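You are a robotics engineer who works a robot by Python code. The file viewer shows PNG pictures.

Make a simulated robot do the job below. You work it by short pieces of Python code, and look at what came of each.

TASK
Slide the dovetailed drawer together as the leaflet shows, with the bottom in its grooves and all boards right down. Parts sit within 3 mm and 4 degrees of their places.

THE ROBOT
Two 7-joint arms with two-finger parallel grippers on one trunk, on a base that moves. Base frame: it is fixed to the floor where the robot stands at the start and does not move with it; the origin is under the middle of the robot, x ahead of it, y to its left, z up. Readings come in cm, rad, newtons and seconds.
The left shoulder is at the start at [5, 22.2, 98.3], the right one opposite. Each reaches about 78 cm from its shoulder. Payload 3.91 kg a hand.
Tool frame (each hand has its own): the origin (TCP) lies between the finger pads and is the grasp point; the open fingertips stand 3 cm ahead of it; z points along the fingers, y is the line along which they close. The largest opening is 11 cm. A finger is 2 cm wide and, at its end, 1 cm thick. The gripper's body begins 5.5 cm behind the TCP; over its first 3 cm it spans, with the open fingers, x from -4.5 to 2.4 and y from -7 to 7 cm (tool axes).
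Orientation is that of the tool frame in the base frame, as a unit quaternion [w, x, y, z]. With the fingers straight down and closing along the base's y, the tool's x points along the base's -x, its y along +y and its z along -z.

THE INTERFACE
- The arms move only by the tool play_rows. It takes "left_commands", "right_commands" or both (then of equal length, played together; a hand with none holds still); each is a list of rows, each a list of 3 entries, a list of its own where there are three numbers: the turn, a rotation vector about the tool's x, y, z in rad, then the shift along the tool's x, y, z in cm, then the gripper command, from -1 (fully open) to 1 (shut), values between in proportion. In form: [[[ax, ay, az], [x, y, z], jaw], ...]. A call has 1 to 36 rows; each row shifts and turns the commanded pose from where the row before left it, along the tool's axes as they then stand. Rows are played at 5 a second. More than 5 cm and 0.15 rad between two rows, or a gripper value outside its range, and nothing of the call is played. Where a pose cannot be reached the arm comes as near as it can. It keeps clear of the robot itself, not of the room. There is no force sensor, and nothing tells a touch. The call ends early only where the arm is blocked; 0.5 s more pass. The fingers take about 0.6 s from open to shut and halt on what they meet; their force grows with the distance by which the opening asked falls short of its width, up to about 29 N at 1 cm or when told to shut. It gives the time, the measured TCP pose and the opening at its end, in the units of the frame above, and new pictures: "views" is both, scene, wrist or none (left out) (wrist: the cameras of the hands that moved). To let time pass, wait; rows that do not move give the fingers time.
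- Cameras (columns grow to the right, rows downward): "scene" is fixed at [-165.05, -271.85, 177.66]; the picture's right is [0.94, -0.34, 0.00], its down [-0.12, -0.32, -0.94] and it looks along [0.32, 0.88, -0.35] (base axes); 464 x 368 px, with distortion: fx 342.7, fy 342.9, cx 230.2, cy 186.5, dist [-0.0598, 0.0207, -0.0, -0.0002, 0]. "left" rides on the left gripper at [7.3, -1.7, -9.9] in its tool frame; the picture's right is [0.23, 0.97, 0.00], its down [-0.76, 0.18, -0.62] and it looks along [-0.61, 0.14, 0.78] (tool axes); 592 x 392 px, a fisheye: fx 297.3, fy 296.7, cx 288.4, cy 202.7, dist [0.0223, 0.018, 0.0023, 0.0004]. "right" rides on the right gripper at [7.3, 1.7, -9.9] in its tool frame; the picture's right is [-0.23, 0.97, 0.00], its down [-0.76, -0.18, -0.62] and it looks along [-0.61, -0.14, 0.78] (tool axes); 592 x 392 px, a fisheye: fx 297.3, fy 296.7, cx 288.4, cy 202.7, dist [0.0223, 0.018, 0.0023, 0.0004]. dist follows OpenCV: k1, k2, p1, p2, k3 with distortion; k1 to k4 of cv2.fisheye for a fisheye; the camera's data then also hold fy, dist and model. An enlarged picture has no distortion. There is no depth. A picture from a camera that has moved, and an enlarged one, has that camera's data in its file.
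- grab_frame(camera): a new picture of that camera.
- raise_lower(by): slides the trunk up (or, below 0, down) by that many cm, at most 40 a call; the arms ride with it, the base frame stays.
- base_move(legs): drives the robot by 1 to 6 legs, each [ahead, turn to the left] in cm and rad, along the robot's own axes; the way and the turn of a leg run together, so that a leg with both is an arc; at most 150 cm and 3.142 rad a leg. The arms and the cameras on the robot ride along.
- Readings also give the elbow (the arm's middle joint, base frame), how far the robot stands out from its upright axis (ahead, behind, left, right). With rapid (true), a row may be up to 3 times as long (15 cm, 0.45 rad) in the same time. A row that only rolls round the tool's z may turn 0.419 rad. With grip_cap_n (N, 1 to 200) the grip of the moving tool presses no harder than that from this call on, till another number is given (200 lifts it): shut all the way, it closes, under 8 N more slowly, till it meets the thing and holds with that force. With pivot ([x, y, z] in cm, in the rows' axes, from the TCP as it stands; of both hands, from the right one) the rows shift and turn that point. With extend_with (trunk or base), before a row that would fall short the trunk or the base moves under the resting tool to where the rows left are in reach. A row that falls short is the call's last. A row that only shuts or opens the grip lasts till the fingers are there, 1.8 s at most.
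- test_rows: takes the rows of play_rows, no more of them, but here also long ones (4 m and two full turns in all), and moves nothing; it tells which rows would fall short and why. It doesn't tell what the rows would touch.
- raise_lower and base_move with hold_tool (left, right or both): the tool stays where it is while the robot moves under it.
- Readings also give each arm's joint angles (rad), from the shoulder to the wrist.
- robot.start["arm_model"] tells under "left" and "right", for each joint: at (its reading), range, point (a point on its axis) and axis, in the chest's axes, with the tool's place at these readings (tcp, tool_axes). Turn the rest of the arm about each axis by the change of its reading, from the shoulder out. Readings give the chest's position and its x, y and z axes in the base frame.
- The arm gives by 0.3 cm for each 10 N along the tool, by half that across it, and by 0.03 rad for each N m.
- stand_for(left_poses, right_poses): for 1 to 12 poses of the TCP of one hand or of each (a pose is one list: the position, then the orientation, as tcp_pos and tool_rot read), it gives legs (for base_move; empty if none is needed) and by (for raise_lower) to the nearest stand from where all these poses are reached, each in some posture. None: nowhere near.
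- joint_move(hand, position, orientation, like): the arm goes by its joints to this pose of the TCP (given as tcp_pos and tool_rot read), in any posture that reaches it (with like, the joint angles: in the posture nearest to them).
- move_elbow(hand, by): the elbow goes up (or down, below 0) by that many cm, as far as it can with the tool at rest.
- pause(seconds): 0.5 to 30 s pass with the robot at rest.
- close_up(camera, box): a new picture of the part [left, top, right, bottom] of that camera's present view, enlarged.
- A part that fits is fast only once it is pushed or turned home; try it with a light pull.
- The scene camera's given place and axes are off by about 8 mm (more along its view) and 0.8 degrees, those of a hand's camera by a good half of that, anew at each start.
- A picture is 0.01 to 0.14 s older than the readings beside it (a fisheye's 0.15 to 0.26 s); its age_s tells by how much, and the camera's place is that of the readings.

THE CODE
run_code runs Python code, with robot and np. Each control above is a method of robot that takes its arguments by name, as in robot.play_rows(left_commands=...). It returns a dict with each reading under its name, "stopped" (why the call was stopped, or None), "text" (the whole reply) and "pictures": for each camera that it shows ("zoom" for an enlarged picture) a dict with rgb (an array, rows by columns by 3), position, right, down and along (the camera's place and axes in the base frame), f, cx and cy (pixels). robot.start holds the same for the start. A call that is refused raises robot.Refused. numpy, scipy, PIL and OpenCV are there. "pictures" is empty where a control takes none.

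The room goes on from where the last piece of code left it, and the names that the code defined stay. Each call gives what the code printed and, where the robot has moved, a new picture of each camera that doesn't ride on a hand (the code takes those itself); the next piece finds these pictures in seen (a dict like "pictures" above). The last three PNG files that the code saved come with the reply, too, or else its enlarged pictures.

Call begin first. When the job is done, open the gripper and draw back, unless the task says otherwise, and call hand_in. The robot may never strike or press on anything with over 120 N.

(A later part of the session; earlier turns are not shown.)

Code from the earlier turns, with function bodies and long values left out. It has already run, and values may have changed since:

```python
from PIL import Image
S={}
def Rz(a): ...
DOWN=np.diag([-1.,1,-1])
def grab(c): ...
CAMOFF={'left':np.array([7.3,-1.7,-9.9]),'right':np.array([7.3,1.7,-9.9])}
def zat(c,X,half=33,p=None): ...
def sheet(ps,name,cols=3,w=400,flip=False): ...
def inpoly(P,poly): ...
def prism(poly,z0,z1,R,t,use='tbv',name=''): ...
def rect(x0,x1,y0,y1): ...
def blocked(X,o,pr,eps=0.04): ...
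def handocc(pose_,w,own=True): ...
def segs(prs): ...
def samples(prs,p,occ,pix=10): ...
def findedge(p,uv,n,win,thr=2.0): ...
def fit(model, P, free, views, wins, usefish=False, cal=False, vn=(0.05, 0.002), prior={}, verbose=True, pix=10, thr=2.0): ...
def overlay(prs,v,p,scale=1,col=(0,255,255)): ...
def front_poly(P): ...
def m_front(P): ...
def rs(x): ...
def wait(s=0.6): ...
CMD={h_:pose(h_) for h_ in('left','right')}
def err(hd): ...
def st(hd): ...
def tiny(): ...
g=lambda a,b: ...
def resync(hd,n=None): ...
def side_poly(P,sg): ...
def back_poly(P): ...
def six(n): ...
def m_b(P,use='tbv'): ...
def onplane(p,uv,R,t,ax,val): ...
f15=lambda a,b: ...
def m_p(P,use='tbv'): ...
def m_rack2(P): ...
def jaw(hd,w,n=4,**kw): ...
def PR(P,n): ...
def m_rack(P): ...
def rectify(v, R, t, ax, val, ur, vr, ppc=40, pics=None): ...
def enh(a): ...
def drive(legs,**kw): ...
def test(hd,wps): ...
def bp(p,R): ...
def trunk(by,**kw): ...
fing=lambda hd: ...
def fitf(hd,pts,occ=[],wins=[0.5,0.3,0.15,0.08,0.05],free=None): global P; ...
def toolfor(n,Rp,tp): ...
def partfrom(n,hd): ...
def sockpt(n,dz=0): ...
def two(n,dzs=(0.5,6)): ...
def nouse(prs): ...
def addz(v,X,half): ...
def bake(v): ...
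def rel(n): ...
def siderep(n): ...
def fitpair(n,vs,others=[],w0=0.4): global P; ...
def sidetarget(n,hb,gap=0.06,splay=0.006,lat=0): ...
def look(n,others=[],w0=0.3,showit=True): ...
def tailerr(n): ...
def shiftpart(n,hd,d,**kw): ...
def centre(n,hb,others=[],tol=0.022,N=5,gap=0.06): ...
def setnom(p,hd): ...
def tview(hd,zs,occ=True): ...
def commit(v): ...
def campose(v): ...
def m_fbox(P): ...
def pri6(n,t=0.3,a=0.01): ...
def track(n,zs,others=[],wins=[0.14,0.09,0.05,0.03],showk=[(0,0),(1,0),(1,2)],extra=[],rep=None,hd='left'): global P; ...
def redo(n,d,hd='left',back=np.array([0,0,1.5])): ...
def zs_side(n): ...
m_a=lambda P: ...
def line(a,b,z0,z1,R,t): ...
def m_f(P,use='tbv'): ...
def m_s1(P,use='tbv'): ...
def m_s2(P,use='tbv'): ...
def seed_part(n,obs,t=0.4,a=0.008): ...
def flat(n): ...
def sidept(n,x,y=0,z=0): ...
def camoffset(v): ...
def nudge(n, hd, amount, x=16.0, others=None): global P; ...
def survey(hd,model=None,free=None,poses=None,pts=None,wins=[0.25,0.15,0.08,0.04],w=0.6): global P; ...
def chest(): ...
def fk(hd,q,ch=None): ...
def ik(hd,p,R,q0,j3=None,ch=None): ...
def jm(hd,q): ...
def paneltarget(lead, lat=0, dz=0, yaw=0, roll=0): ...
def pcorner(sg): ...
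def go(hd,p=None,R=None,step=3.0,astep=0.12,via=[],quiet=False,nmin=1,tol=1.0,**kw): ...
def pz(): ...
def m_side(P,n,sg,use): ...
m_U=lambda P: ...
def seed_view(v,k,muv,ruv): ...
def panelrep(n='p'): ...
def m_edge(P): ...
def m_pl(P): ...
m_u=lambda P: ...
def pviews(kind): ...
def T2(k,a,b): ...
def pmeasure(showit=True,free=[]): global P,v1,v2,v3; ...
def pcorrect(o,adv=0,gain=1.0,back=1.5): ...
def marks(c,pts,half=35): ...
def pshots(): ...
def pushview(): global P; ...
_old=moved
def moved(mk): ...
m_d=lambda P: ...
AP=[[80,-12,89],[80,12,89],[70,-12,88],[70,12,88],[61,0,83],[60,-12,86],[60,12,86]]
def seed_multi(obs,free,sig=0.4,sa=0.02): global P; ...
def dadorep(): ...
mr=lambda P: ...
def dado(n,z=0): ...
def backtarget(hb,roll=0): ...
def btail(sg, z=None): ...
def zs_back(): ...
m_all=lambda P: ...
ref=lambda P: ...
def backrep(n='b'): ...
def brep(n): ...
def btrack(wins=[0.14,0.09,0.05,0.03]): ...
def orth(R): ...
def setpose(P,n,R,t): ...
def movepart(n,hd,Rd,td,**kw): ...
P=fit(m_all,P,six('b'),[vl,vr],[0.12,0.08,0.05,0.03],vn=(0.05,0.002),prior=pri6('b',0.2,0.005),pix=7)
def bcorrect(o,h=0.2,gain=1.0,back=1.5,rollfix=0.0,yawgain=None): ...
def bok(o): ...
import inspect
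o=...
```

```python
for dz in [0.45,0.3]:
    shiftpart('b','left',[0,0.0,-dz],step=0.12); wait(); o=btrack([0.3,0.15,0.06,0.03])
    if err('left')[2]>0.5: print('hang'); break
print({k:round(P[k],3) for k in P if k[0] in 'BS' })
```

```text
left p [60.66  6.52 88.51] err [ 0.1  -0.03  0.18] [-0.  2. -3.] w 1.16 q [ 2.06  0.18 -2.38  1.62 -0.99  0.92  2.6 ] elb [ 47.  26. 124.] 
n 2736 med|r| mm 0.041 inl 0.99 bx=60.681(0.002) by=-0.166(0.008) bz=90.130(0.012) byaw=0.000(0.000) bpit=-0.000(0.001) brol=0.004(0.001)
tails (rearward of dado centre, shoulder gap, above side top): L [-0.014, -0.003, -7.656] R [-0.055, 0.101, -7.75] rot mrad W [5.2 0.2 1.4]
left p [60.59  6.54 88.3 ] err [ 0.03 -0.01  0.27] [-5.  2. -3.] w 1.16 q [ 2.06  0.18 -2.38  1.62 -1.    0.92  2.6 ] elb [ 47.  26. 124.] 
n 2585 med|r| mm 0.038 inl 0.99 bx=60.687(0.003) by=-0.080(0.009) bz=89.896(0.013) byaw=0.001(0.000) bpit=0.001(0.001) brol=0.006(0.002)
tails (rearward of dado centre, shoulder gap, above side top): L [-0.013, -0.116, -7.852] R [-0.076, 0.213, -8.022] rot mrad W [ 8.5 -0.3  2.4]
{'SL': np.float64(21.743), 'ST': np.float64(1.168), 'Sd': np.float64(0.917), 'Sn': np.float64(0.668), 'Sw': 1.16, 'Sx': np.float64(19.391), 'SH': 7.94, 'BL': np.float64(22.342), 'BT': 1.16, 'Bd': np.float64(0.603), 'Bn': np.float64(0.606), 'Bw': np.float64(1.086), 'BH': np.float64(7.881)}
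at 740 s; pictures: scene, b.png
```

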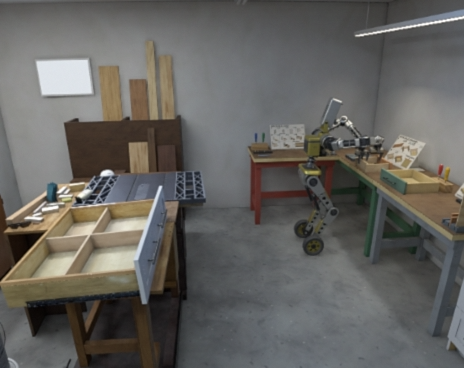

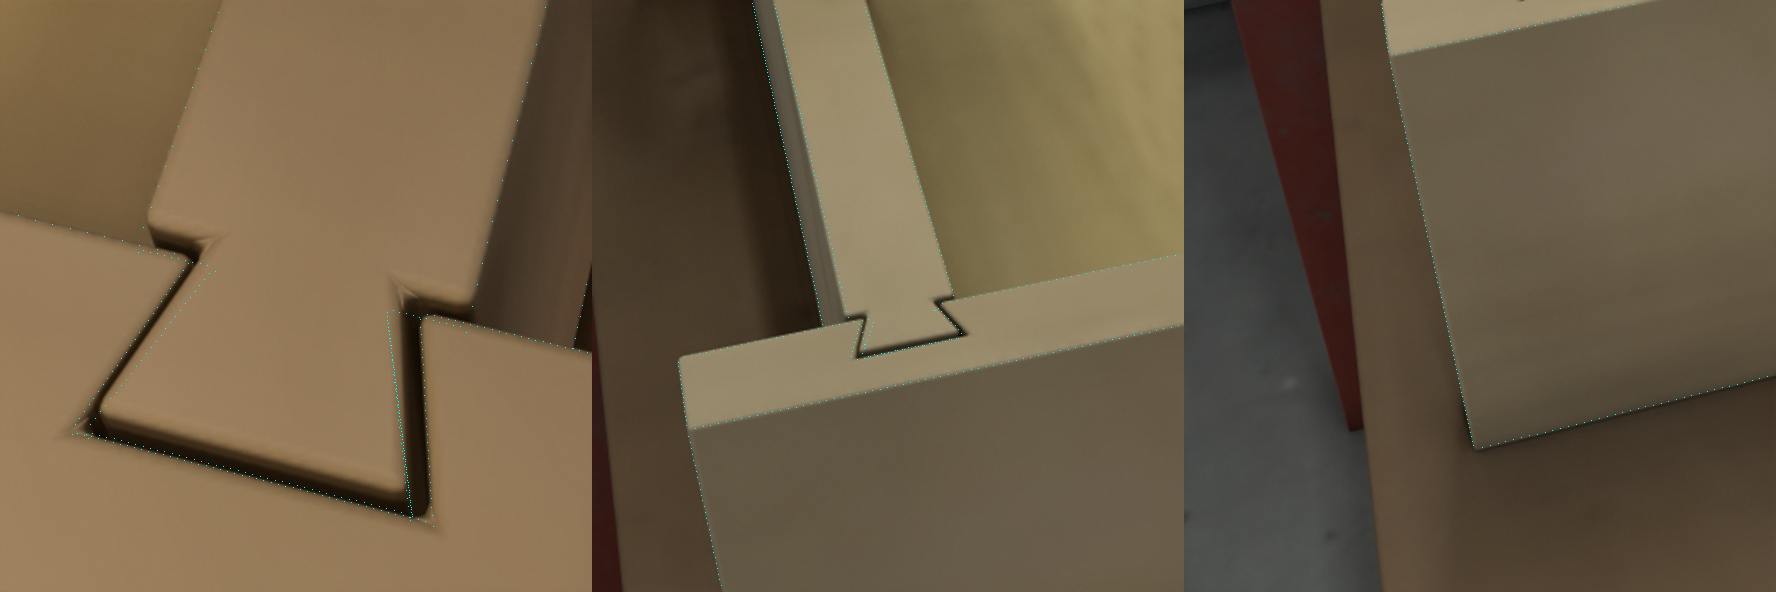

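```python
a0=[zat('left',dado('s2'),33),zat('right',dado('s1'),25)]
go('left',CMD['left'][0]+[0,0,-0.25],step=0.1); wait()
a1=[zat('left',dado('s2'),33),zat('right',dado('s1'),25)]
st('left')
sheet(a0+a1,'b.png',2,592,True)
```

```text
left p [60.59  6.54 88.3 ] err [ 0.03 -0.01  0.52] [-3.  1. -3.] w 1.16 q [ 2.06  0.18 -2.38  1.62 -1.    0.92  2.6 ] elb [ 47.  26. 124.] 
left p [60.59  6.54 88.3 ] err [ 0.03 -0.01  0.52] [-3.  1. -3.] w 1.16 q [ 2.06  0.18 -2.38  1.62 -1.    0.92  2.6 ] elb [ 47.  26. 124.]
at 741 s; pictures: scene, b.png
```

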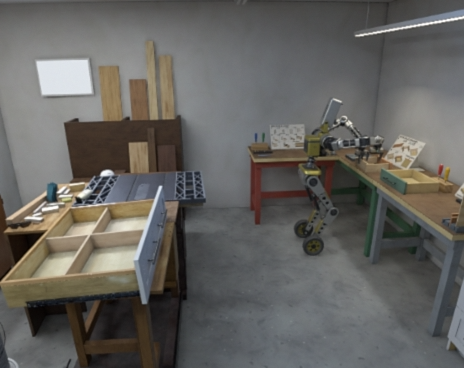

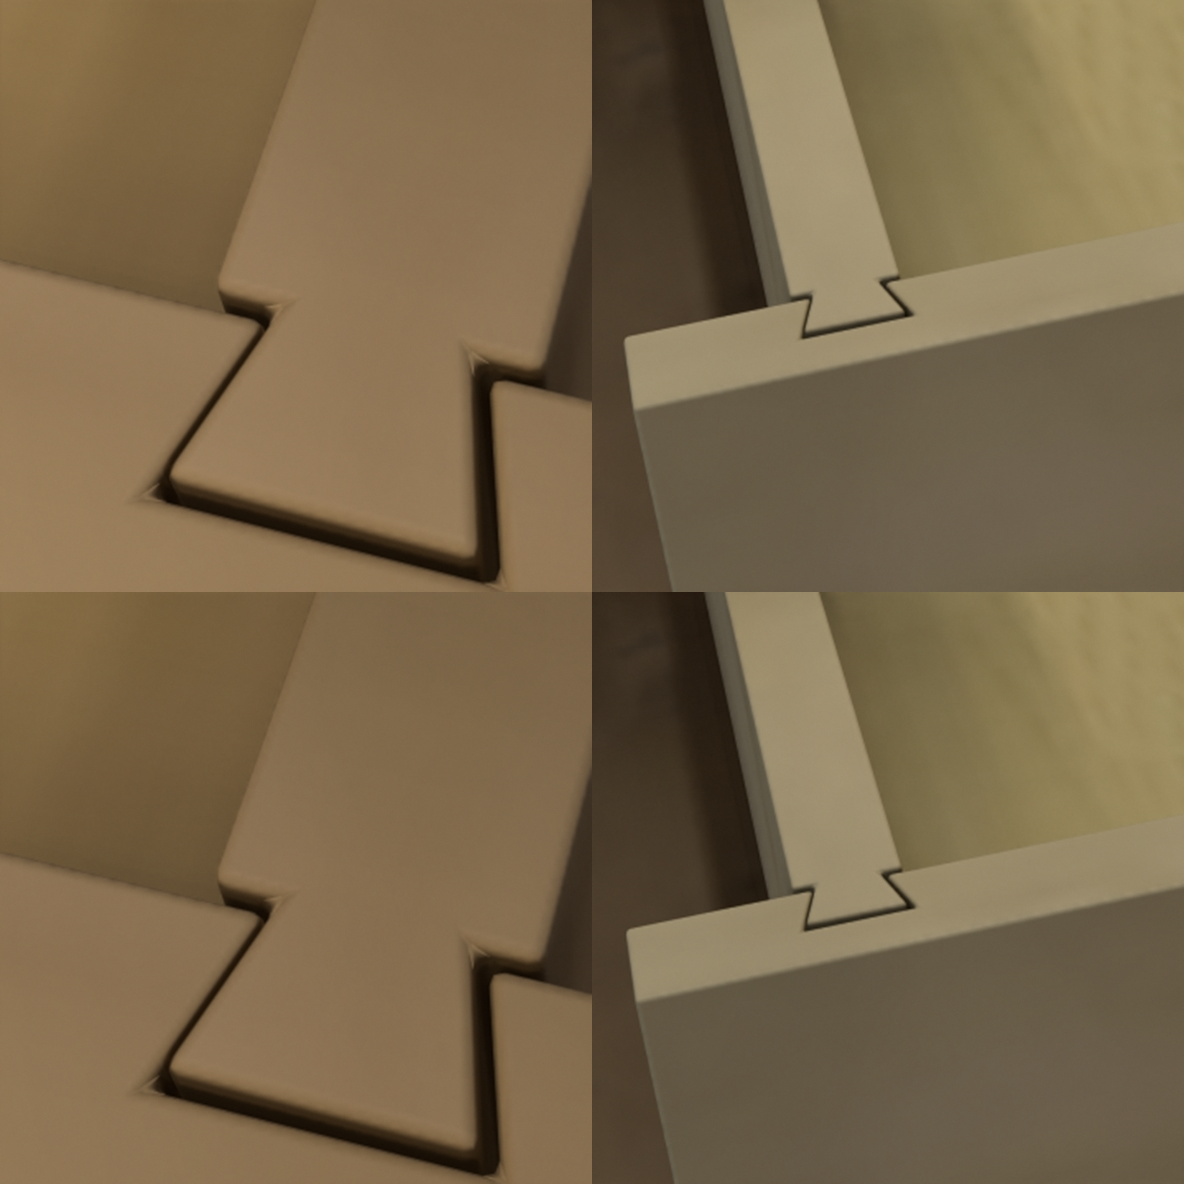

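```python
go('left',CMD['left'][0]+[0,0,0.25],step=0.12)
jaw('left',1.8,3); jaw('left',3.2,3)
go('left',CMD['left'][0]+[0,0,12],step=1.5); wait()
l=grab('left'); r=grab('right')
z=[zat('left',dado('s2'),25),zat('right',dado('s1'),25)]
sheet([l,r]+z,'b.png',2,700,True)
print(S.keys())
```

```text
left p [60.59  6.54 88.3 ] err [ 0.03 -0.01  0.27] [-3.  1. -3.] w 1.16 q [ 2.06  0.18 -2.38  1.62 -1.    0.92  2.6 ] elb [ 47.  26. 124.] 
left p [60.6   6.6  88.24] err [0.04 0.05 0.21] [ 1.  0. -1.] w 1.77 q [ 2.06  0.17 -2.39  1.62 -1.    0.92  2.61] elb [ 47.  26. 124.] 
left p [60.6   6.6  88.25] err [0.04 0.05 0.22] [ 1.  0. -1.] w 3.18 q [ 2.06  0.17 -2.39  1.62 -1.    0.92  2.61] elb [ 47.  26. 124.] 
left p [ 60.56   6.46 100.37] err [-0.   -0.09  0.34] [ 1.  0. -1.] w 3.18 q [ 2.26  0.24 -2.26  1.6  -0.85  1.18  2.53] elb [ 44.  28. 130.] 
dict_keys(['stopped', 'time_s', 'left_tcp_pos', 'left_tool_rot', 'left_width', 'left_joint angles', 'left_elbow', 'right_tcp_pos', 'right_tool_rot', 'right_width', 'right_joint angles', 'right_elbow', 'trunk travel left (down, up)', 'robot x, y, heading', 'stands out', 'chest position', 'chest axes', "left joints allow a turn about the tool's z of", "right joints allow a turn about the tool's z of", 'left hand out of reach, approached as far as the arm can', 'right hand out of reach, approached as far as the arm can'])
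at 746 s; pictures: scene, b.png
```

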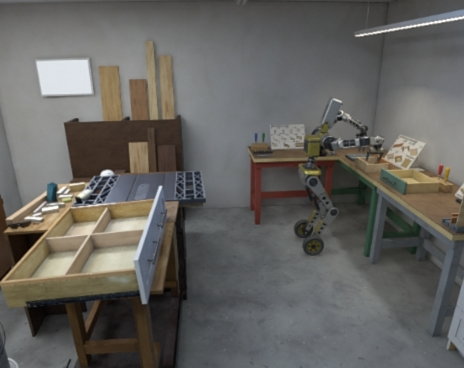

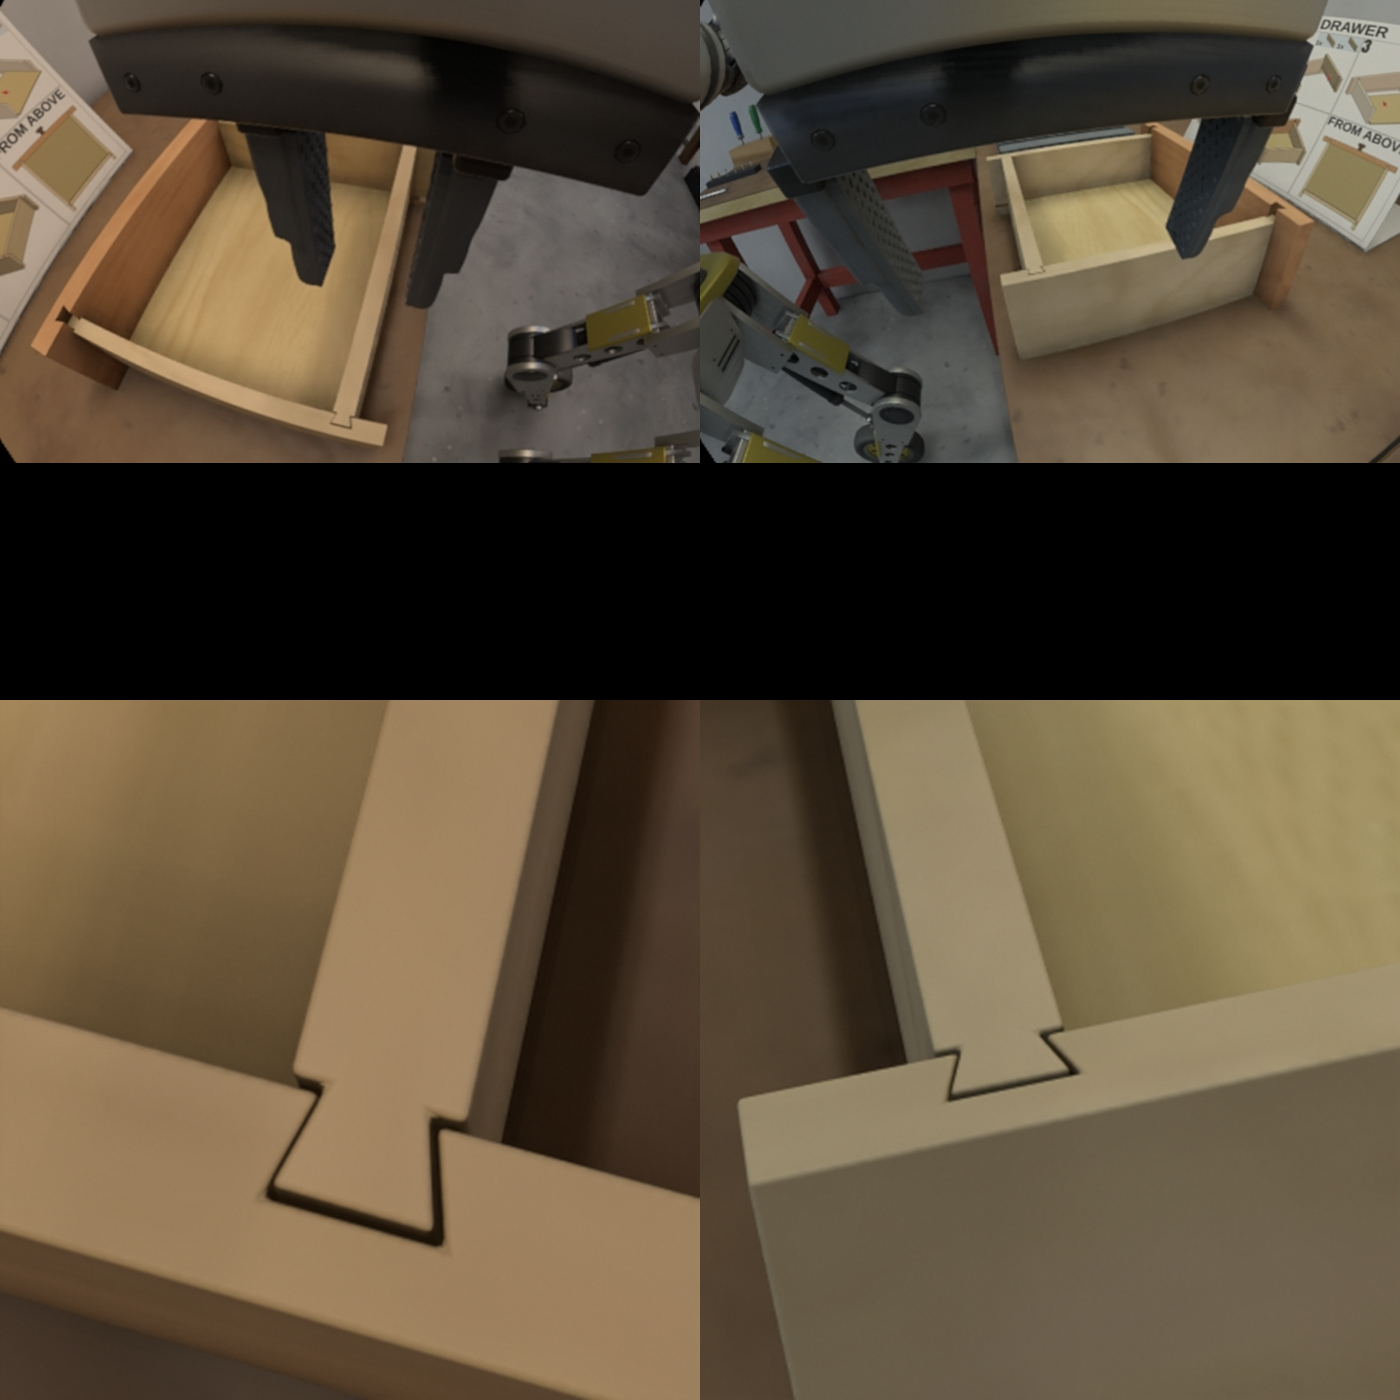

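```python
siderep('s1'); siderep('s2')
z=[zat('left',sidept('s2',0),33),zat('right',sidept('s1',0),22),zat('right',sidept('s1',0,0,-7),22),zat('right',sidept('s2',0),18)]
sheet(z,'b.png',2,700,True)
print({k:round(float(P[k]),3) for k in P})
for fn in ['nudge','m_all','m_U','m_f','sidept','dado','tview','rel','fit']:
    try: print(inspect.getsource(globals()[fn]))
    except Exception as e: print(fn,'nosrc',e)
print(AP)
```

```text
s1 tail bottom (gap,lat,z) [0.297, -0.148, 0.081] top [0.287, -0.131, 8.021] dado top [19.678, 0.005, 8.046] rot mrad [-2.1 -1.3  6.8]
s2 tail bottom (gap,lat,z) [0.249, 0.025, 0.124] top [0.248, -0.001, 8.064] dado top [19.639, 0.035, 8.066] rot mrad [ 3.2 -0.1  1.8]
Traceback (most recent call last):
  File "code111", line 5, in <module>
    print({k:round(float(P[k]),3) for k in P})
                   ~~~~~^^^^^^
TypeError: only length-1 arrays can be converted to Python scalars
at 746 s; pictures: b.png
```

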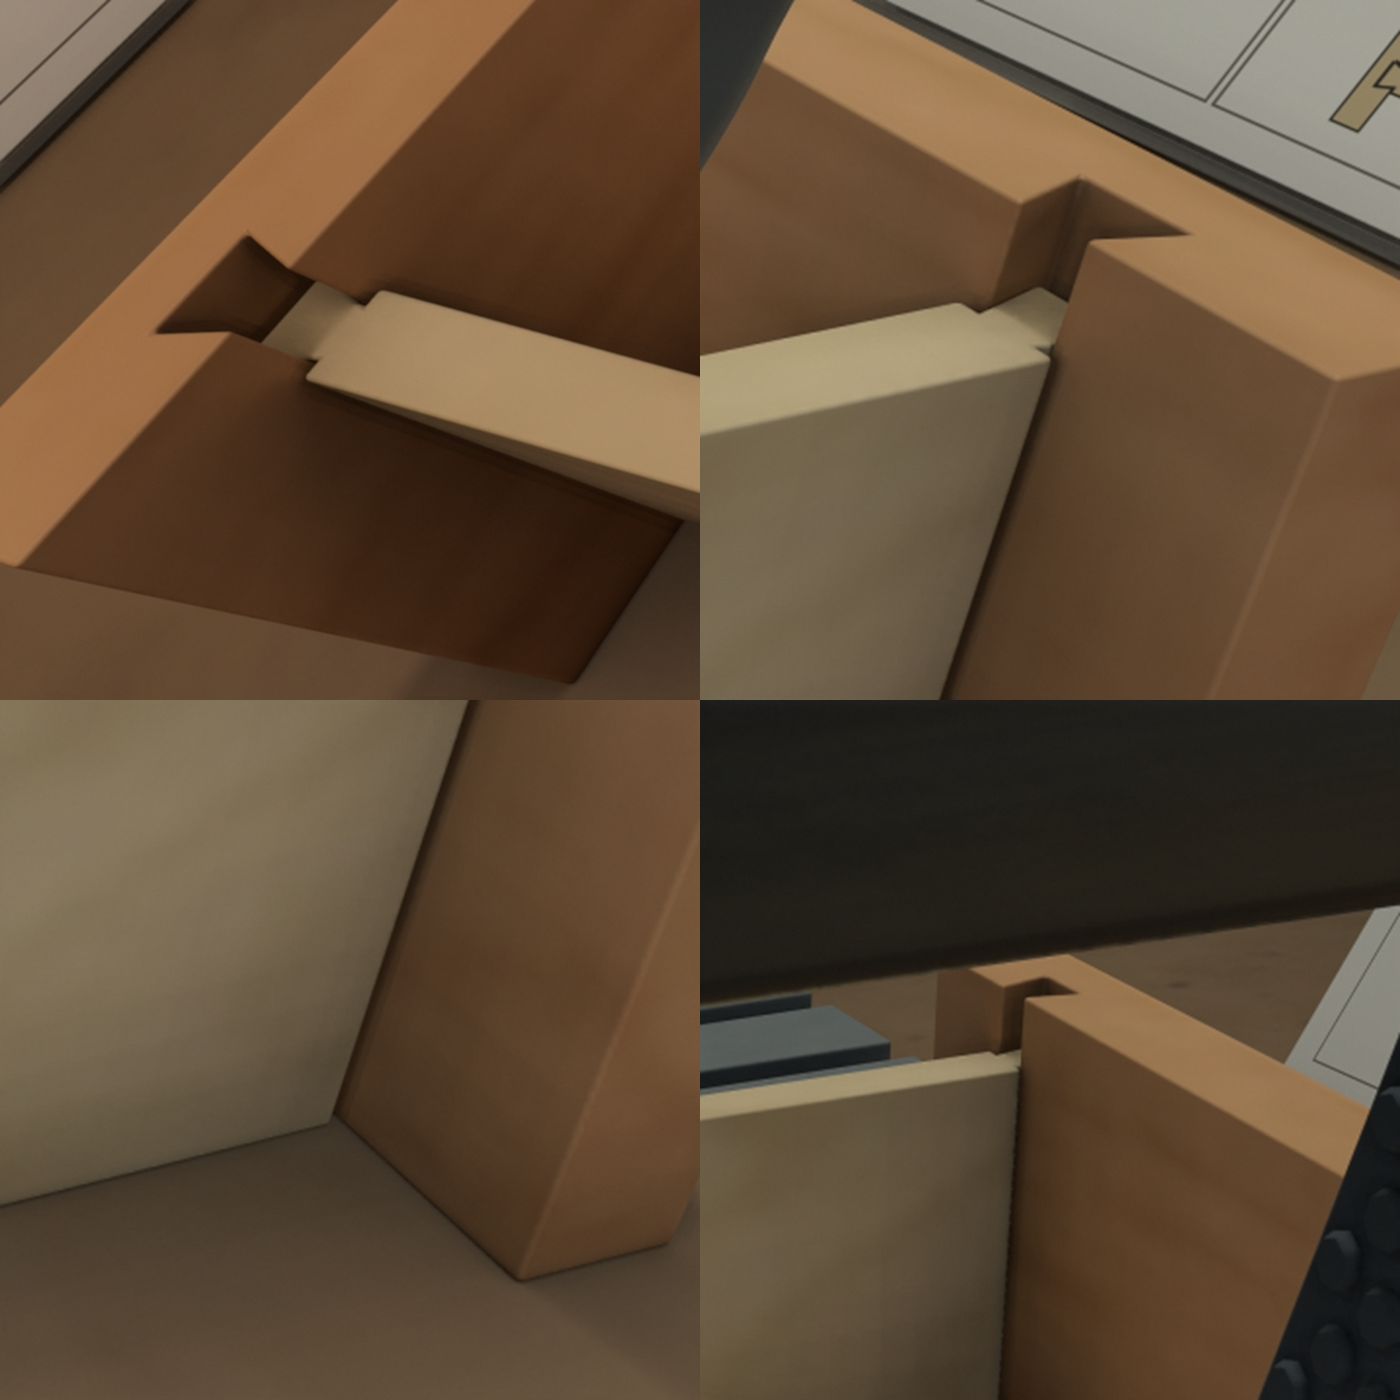

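```python
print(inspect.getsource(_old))
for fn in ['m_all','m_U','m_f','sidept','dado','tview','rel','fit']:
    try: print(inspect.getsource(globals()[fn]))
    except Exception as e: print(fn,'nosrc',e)
print(AP)
print(PR(P,'f'),PR(P,'b'))
go('left',[60.56,-0.15,100.0],step=1.5)
go('left',[60.56,-0.15,93.5],step=1.2); wait()
l=grab('left'); r=grab('right')
sheet([l,r],'b.png',2,800,True)
```

```text
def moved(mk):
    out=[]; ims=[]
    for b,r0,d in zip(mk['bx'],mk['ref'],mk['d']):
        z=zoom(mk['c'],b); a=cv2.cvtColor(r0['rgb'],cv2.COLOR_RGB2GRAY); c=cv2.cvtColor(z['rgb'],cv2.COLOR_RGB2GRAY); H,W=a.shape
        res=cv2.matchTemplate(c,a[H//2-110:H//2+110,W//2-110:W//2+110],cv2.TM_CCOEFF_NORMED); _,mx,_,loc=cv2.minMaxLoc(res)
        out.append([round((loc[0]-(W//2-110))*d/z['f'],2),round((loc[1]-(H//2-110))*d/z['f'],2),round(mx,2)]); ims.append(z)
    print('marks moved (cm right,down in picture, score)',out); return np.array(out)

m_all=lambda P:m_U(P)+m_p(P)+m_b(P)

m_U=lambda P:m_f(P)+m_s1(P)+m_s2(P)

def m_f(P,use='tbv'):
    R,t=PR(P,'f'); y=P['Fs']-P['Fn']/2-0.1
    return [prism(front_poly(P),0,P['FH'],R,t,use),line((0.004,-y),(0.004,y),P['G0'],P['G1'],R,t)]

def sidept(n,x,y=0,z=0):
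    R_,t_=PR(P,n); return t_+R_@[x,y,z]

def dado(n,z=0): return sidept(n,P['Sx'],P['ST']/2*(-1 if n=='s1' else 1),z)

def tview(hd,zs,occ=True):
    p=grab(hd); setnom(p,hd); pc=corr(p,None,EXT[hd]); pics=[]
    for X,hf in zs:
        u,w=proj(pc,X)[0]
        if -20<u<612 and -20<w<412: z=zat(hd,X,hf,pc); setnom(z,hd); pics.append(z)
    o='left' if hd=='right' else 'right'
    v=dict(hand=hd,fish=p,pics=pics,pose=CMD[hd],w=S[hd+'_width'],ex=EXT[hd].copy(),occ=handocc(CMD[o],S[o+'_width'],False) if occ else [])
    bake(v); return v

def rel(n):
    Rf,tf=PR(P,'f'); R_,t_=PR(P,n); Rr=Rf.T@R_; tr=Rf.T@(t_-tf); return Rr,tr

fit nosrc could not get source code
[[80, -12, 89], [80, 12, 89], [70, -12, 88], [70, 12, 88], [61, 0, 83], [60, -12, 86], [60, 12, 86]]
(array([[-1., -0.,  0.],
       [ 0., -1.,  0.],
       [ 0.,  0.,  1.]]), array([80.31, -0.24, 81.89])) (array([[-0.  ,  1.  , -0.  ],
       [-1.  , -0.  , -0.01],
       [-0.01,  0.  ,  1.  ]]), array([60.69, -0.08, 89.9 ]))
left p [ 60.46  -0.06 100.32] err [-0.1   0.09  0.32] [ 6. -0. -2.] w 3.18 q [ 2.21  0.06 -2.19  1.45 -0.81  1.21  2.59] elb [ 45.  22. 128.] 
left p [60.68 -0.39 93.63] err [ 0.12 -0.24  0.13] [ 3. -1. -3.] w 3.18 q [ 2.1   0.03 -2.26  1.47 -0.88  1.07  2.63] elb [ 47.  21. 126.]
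at 750 s; pictures: scene, b.png
```

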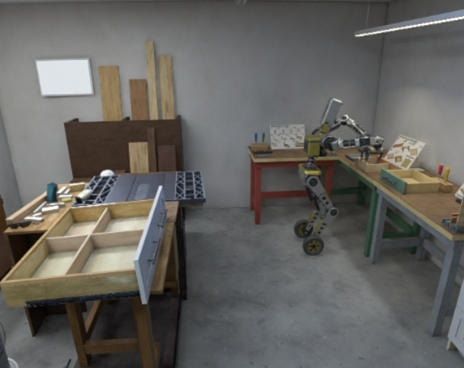

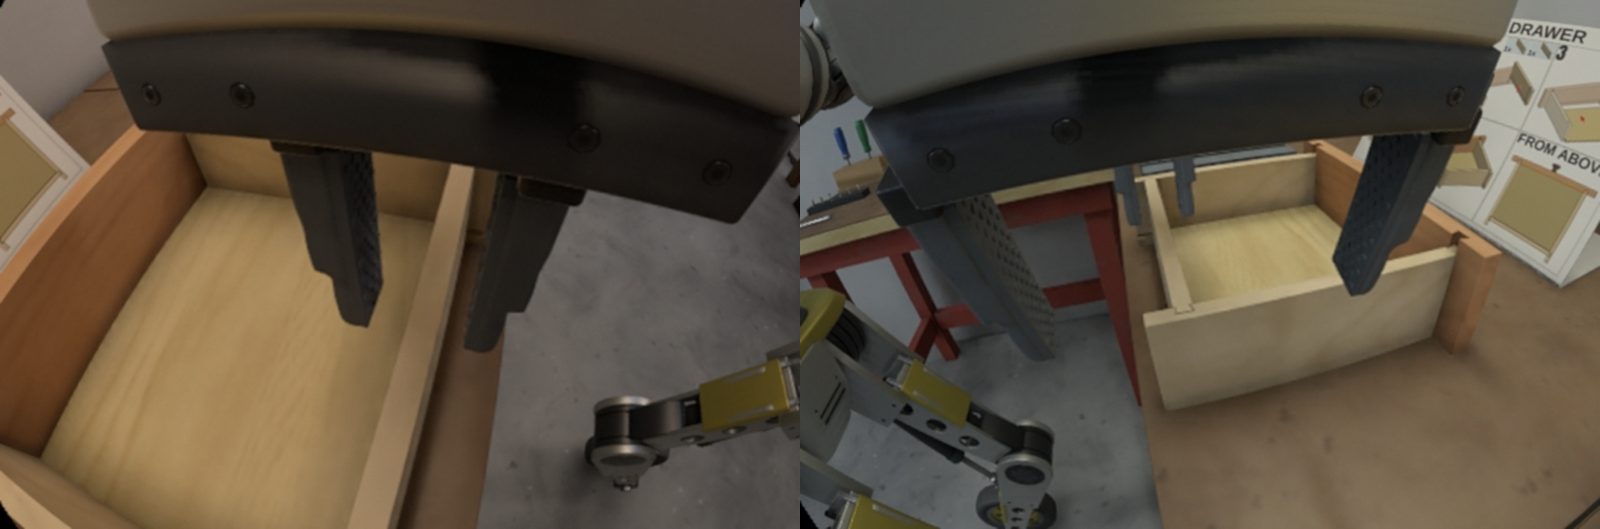

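```python
go('left',[60.56,-0.1,88.0],step=1.0); 
go('left',[61.3,-0.1,88.0],step=0.3); wait()
Rf_,tf_=PR(P,'f')
pts=[tf_+Rf_@[0,14.9,9.1], tf_+Rf_@[0,14.9,0], sidept('s1',21.74,0,0), dado('s1'), sidept('s2',21.74,0,0), tf_+Rf_@[0,-12.5,9.1]]
print(np.round(pts,1))
mk=marks('right',pts,20)
sheet(mk['ref'],'b.png',3,500,True)
for k in range(5):
    go('left',CMD['left'][0]+[0.12,0,0],step=0.12); wait(); m=moved(mk)
    if abs(m[0,0])>0.03: break
```

```text
left p [60.76 -0.1  88.31] err [ 0.2  -0.    0.31] [ 3. -1. -3.] w 3.18 q [ 2.01 -0.01 -2.32  1.47 -0.94  0.96  2.66] elb [ 48.  21. 123.] 
left p [61.41 -0.13 88.4 ] err [ 0.11 -0.03  0.4 ] [ 3. -1. -3.] w 3.18 q [ 2.   -0.01 -2.32  1.43 -0.93  0.98  2.63] elb [ 48.  21. 123.] 
[[ 80.2 -15.1  91. ]
 [ 80.2 -15.1  81.9]
 [ 58.2 -12.   89.9]
 [ 60.6 -11.4  89.9]
 [ 58.4  11.7  90. ]
 [ 80.4  12.3  91. ]]
left p [61.54 -0.12 88.39] err [ 0.12 -0.02  0.39] [ 3. -4. -3.] w 3.18 q [ 2.   -0.01 -2.32  1.43 -0.93  0.98  2.63] elb [ 48.  20. 123.] 
marks [[0.0, 0.0, 1.0], [0.0, 0.0, 0.99], [0.0, 0.0, 1.0], [0.0, 0.0, 1.0], [-0.14, 0.02, 0.98], [0.0, 0.0, 1.0]]
left p [61.54 -0.18 88.27] err [ 0.   -0.08  0.27] [ 3. -1. -3.] w 3.18 q [ 1.99 -0.01 -2.32  1.42 -0.93  0.98  2.63] elb [ 48.  20. 122.] 
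marks [[0.0, 0.0, 1.0], [0.0, 0.0, 0.99], [0.0, 0.0, 1.0], [0.0, 0.0, 1.0], [-0.28, 0.04, 0.96], [0.0, 0.0, 1.0]]
left p [61.64 -0.09 88.22] err [-0.02  0.01  0.22] [ 3. -1. -3.] w 3.19 q [ 1.99 -0.01 -2.32  1.42 -0.93  0.98  2.62] elb [ 48.  20. 122.] 
marks [[0.0, 0.0, 1.0], [-0.02, 0.0, 0.99], [-0.01, 0.0, 1.0], [-0.03, 0.01, 0.98], [-0.4, -0.08, 0.9], [0.0, 0.0, 1.0]]
left p [61.76 -0.21 88.28] err [-0.02 -0.11  0.28] [ 0. -1. -1.] w 3.18 q [ 1.99 -0.01 -2.32  1.41 -0.93  0.99  2.62] elb [ 49.  20. 122.] 
marks [[-0.01, -0.01, 1.0], [-0.02, -0.02, 0.99], [-0.16, 0.04, 0.98], [-0.18, 0.04, 0.95], [-0.56, -0.08, 0.87], [-0.02, 0.0, 1.0]]
left p [61.81 -0.09 88.29] err [-0.09  0.01  0.29] [ 3. -1. -2.] w 3.2 q [ 1.98 -0.01 -2.32  1.41 -0.93  0.99  2.62] elb [ 49.  20. 122.] 
marks [[-0.03, -0.01, 0.98], [-0.08, 0.02, 0.99], [-0.23, 0.1, 0.97], [-0.26, 0.1, 0.93], [-0.7, 0.0, 0.88], [-0.13, 0.0, 1.0]]
at 758 s; pictures: scene, b.png
```

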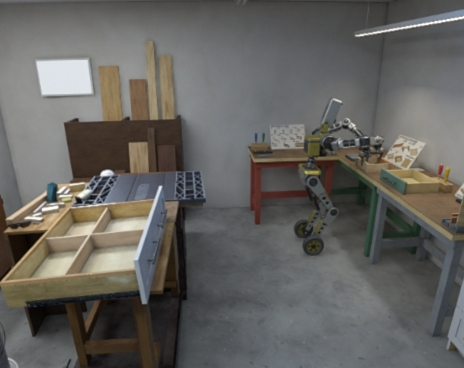

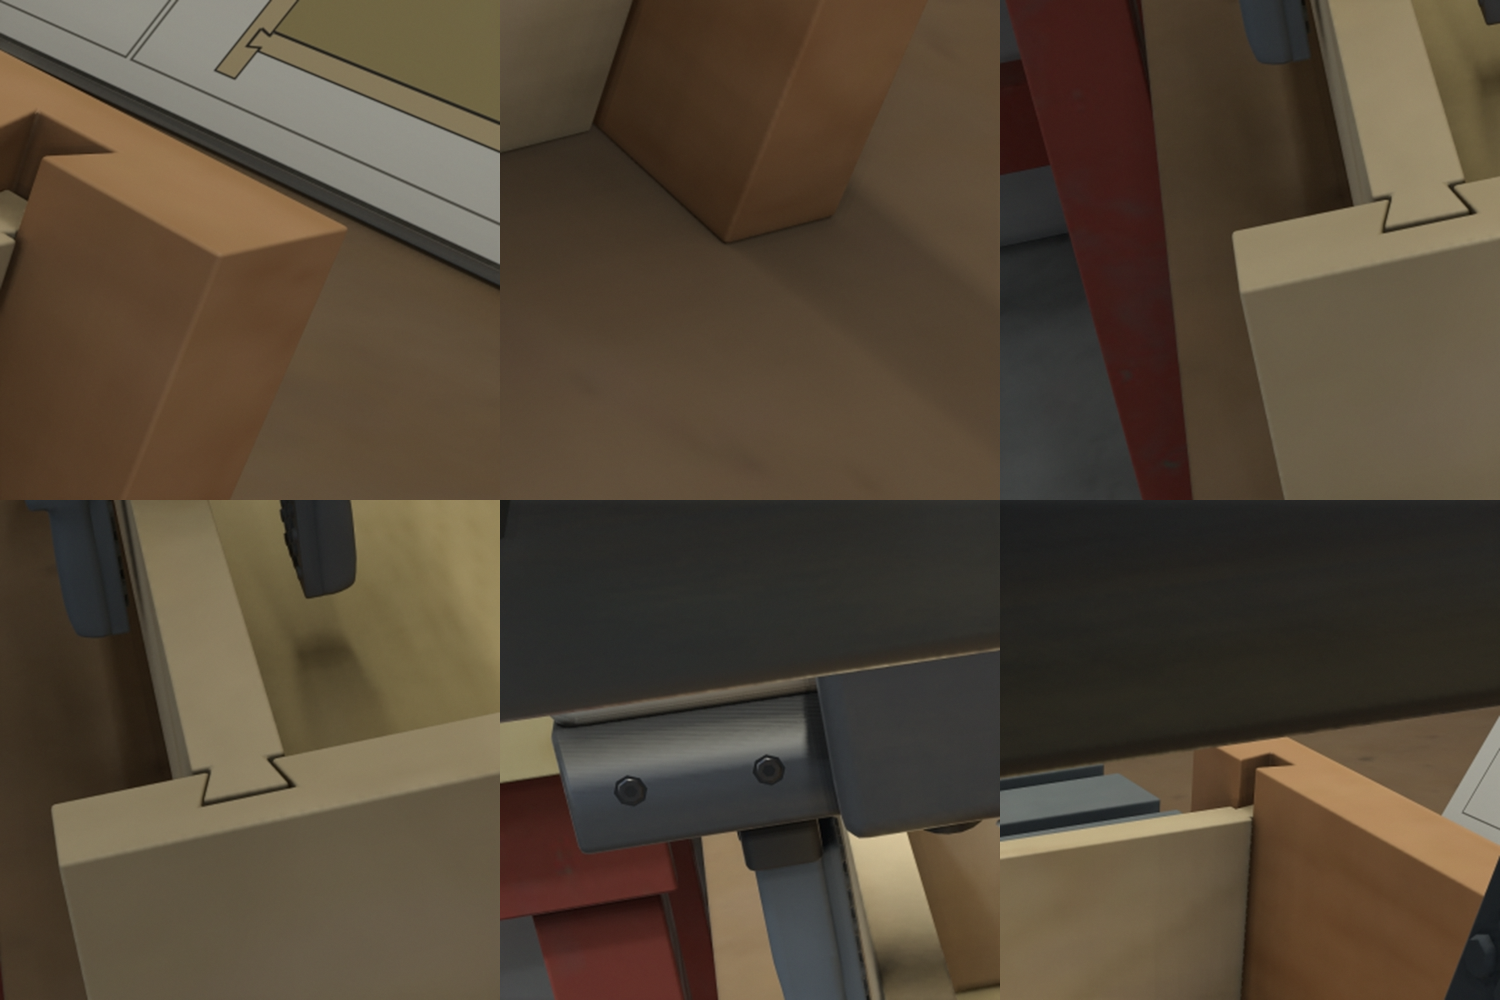

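```python
z=[zat('left',sidept('s2',0),33),zat('right',sidept('s1',0),22),zat('right',sidept('s1',0,0,-7),22),zat('right',sidept('s2',0),18)]
sheet(z,'b.png',2,700,True)
```

```text
at 758 s; pictures: b.png
```

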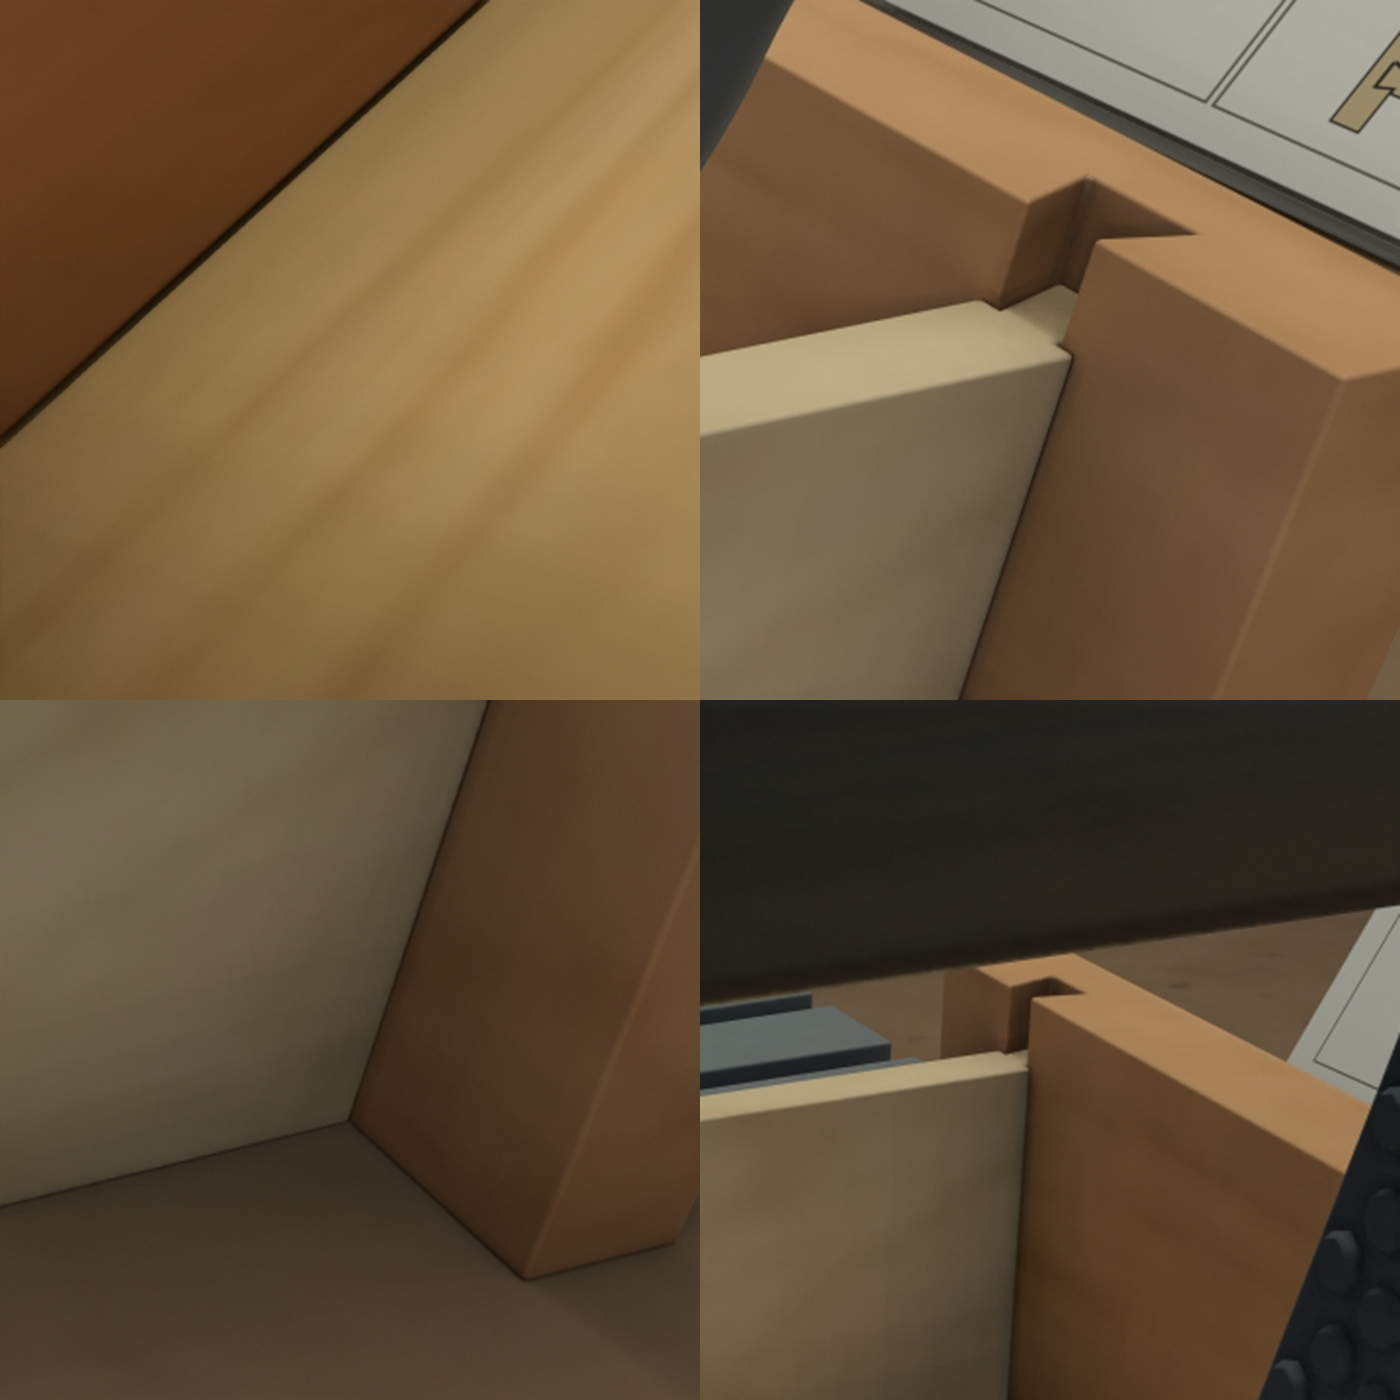

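```python
go('left',CMD['left'][0]+[-0.9,0,0],step=0.3)
go('left',CMD['left'][0]+[0,0,12],step=1.5)
go('left',[62,8.5,101],step=1.5); wait()
z=[zat('left',sidept('s2',0),25),zat('left',sidept('s2',0,0,-6),25),zat('left',dado('s2'),25),zat('right',dado('s1'),22)]
sheet(z,'b.png',2,700,True)
```

```text
left p [61.04 -0.15 88.26] err [ 0.04 -0.05  0.26] [ 0. -1. -1.] w 3.18 q [ 2.   -0.   -2.33  1.45 -0.94  0.97  2.64] elb [ 48.  20. 123.] 
left p [ 61.04  -0.1  100.38] err [0.04 0.   0.38] [ 1.  0. -3.] w 3.18 q [ 2.21  0.05 -2.21  1.42 -0.79  1.21  2.56] elb [ 45.  22. 128.] 
left p [ 62.01   8.42 101.23] err [ 0.01 -0.08  0.23] [ 0. -1. -3.] w 3.18 q [ 2.26  0.27 -2.27  1.55 -0.84  1.22  2.46] elb [ 44.  29. 129.]
at 764 s; pictures: scene, b.png
```

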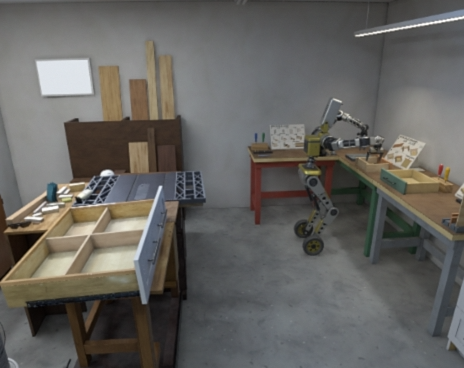

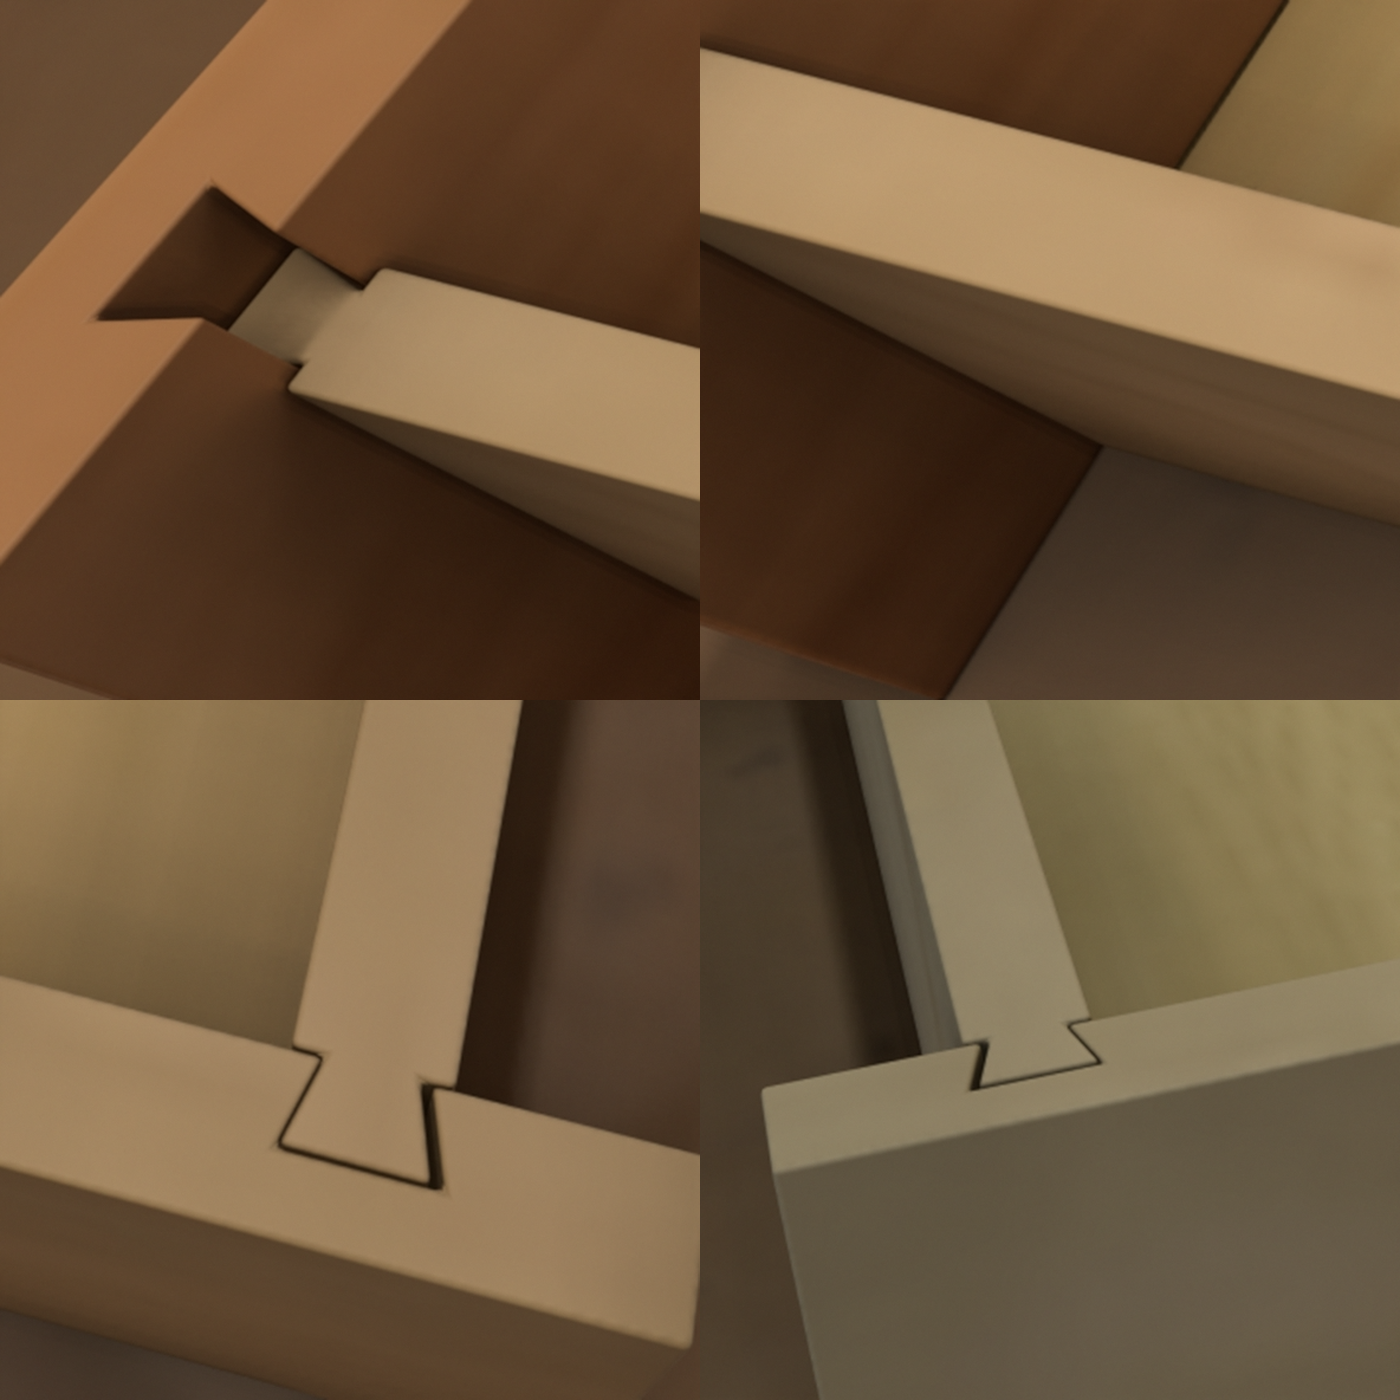

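```python
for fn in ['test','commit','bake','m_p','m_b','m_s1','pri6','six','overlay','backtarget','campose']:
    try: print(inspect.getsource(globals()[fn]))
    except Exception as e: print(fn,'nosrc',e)
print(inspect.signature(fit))
print({k:(round(float(P[k]),3) if np.ndim(P[k])==0 else '..') for k in P})
Rs=Rz(0.15)@DOWN
for c in [(62,0,120),(56,0,116),(50,-1,108),(58,-4,118)]:
    try: print(c, test('right',[(np.array(c,float)-Rs@CAMOFF['right'],Rs)]))
    except Exception as e: print(e)
Image.new('RGB',(8,8)).save('b.png')
```

```text
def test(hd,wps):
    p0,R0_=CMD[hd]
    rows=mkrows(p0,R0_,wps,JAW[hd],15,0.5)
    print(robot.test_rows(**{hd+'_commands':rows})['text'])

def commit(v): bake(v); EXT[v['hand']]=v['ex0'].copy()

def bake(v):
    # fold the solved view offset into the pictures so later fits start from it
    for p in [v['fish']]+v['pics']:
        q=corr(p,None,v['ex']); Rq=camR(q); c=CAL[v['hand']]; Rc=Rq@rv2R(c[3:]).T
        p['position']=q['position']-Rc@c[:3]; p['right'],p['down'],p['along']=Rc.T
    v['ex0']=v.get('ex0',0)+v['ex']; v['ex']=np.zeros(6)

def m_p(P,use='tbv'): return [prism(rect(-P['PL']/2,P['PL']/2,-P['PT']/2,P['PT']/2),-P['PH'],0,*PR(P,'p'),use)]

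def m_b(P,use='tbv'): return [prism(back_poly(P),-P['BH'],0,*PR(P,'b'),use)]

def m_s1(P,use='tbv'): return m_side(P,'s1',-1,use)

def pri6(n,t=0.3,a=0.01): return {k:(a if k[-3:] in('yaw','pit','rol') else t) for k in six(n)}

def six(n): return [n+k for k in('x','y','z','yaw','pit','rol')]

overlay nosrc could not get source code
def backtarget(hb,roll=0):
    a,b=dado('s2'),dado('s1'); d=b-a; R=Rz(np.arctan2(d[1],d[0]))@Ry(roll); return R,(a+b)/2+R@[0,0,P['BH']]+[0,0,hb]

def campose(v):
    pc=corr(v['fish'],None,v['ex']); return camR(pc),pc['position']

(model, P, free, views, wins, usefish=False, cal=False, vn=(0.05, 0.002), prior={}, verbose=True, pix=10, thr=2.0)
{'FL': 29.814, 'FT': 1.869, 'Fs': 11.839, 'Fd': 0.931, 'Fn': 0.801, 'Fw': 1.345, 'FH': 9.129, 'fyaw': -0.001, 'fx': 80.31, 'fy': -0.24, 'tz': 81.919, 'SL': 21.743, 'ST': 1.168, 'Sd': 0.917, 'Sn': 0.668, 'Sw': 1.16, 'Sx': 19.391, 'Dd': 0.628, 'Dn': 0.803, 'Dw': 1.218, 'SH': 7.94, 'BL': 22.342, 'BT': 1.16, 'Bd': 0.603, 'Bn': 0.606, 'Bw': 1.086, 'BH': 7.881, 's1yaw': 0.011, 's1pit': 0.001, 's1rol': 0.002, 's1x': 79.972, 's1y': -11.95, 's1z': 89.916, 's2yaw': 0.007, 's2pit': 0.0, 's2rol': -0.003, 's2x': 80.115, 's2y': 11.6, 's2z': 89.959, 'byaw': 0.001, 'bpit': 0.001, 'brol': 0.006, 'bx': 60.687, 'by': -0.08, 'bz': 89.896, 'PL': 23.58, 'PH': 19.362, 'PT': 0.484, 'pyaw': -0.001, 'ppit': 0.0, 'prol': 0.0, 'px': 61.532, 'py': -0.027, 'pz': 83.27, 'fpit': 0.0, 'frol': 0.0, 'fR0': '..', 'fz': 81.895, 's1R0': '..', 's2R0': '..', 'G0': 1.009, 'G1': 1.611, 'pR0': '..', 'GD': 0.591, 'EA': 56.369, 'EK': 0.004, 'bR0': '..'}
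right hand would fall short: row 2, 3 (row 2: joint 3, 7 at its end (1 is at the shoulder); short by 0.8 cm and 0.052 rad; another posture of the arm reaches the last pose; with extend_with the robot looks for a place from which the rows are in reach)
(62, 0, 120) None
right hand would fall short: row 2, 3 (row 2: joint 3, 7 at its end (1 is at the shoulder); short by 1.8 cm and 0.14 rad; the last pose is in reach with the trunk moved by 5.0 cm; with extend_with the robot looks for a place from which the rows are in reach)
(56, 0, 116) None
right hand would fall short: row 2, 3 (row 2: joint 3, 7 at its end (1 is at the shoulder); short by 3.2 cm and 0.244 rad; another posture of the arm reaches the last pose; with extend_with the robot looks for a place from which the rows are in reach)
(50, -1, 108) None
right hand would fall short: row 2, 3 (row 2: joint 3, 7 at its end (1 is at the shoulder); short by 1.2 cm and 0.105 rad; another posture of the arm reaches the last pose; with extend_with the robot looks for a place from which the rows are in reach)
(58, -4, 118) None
at 764 s; pictures: scene, b.png
```

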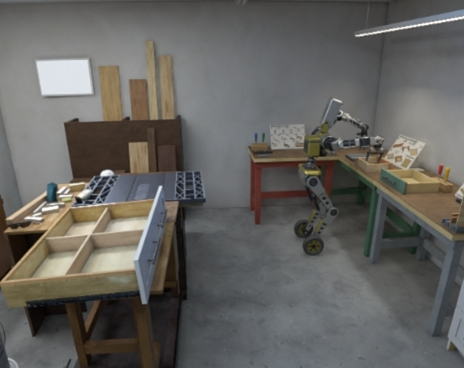

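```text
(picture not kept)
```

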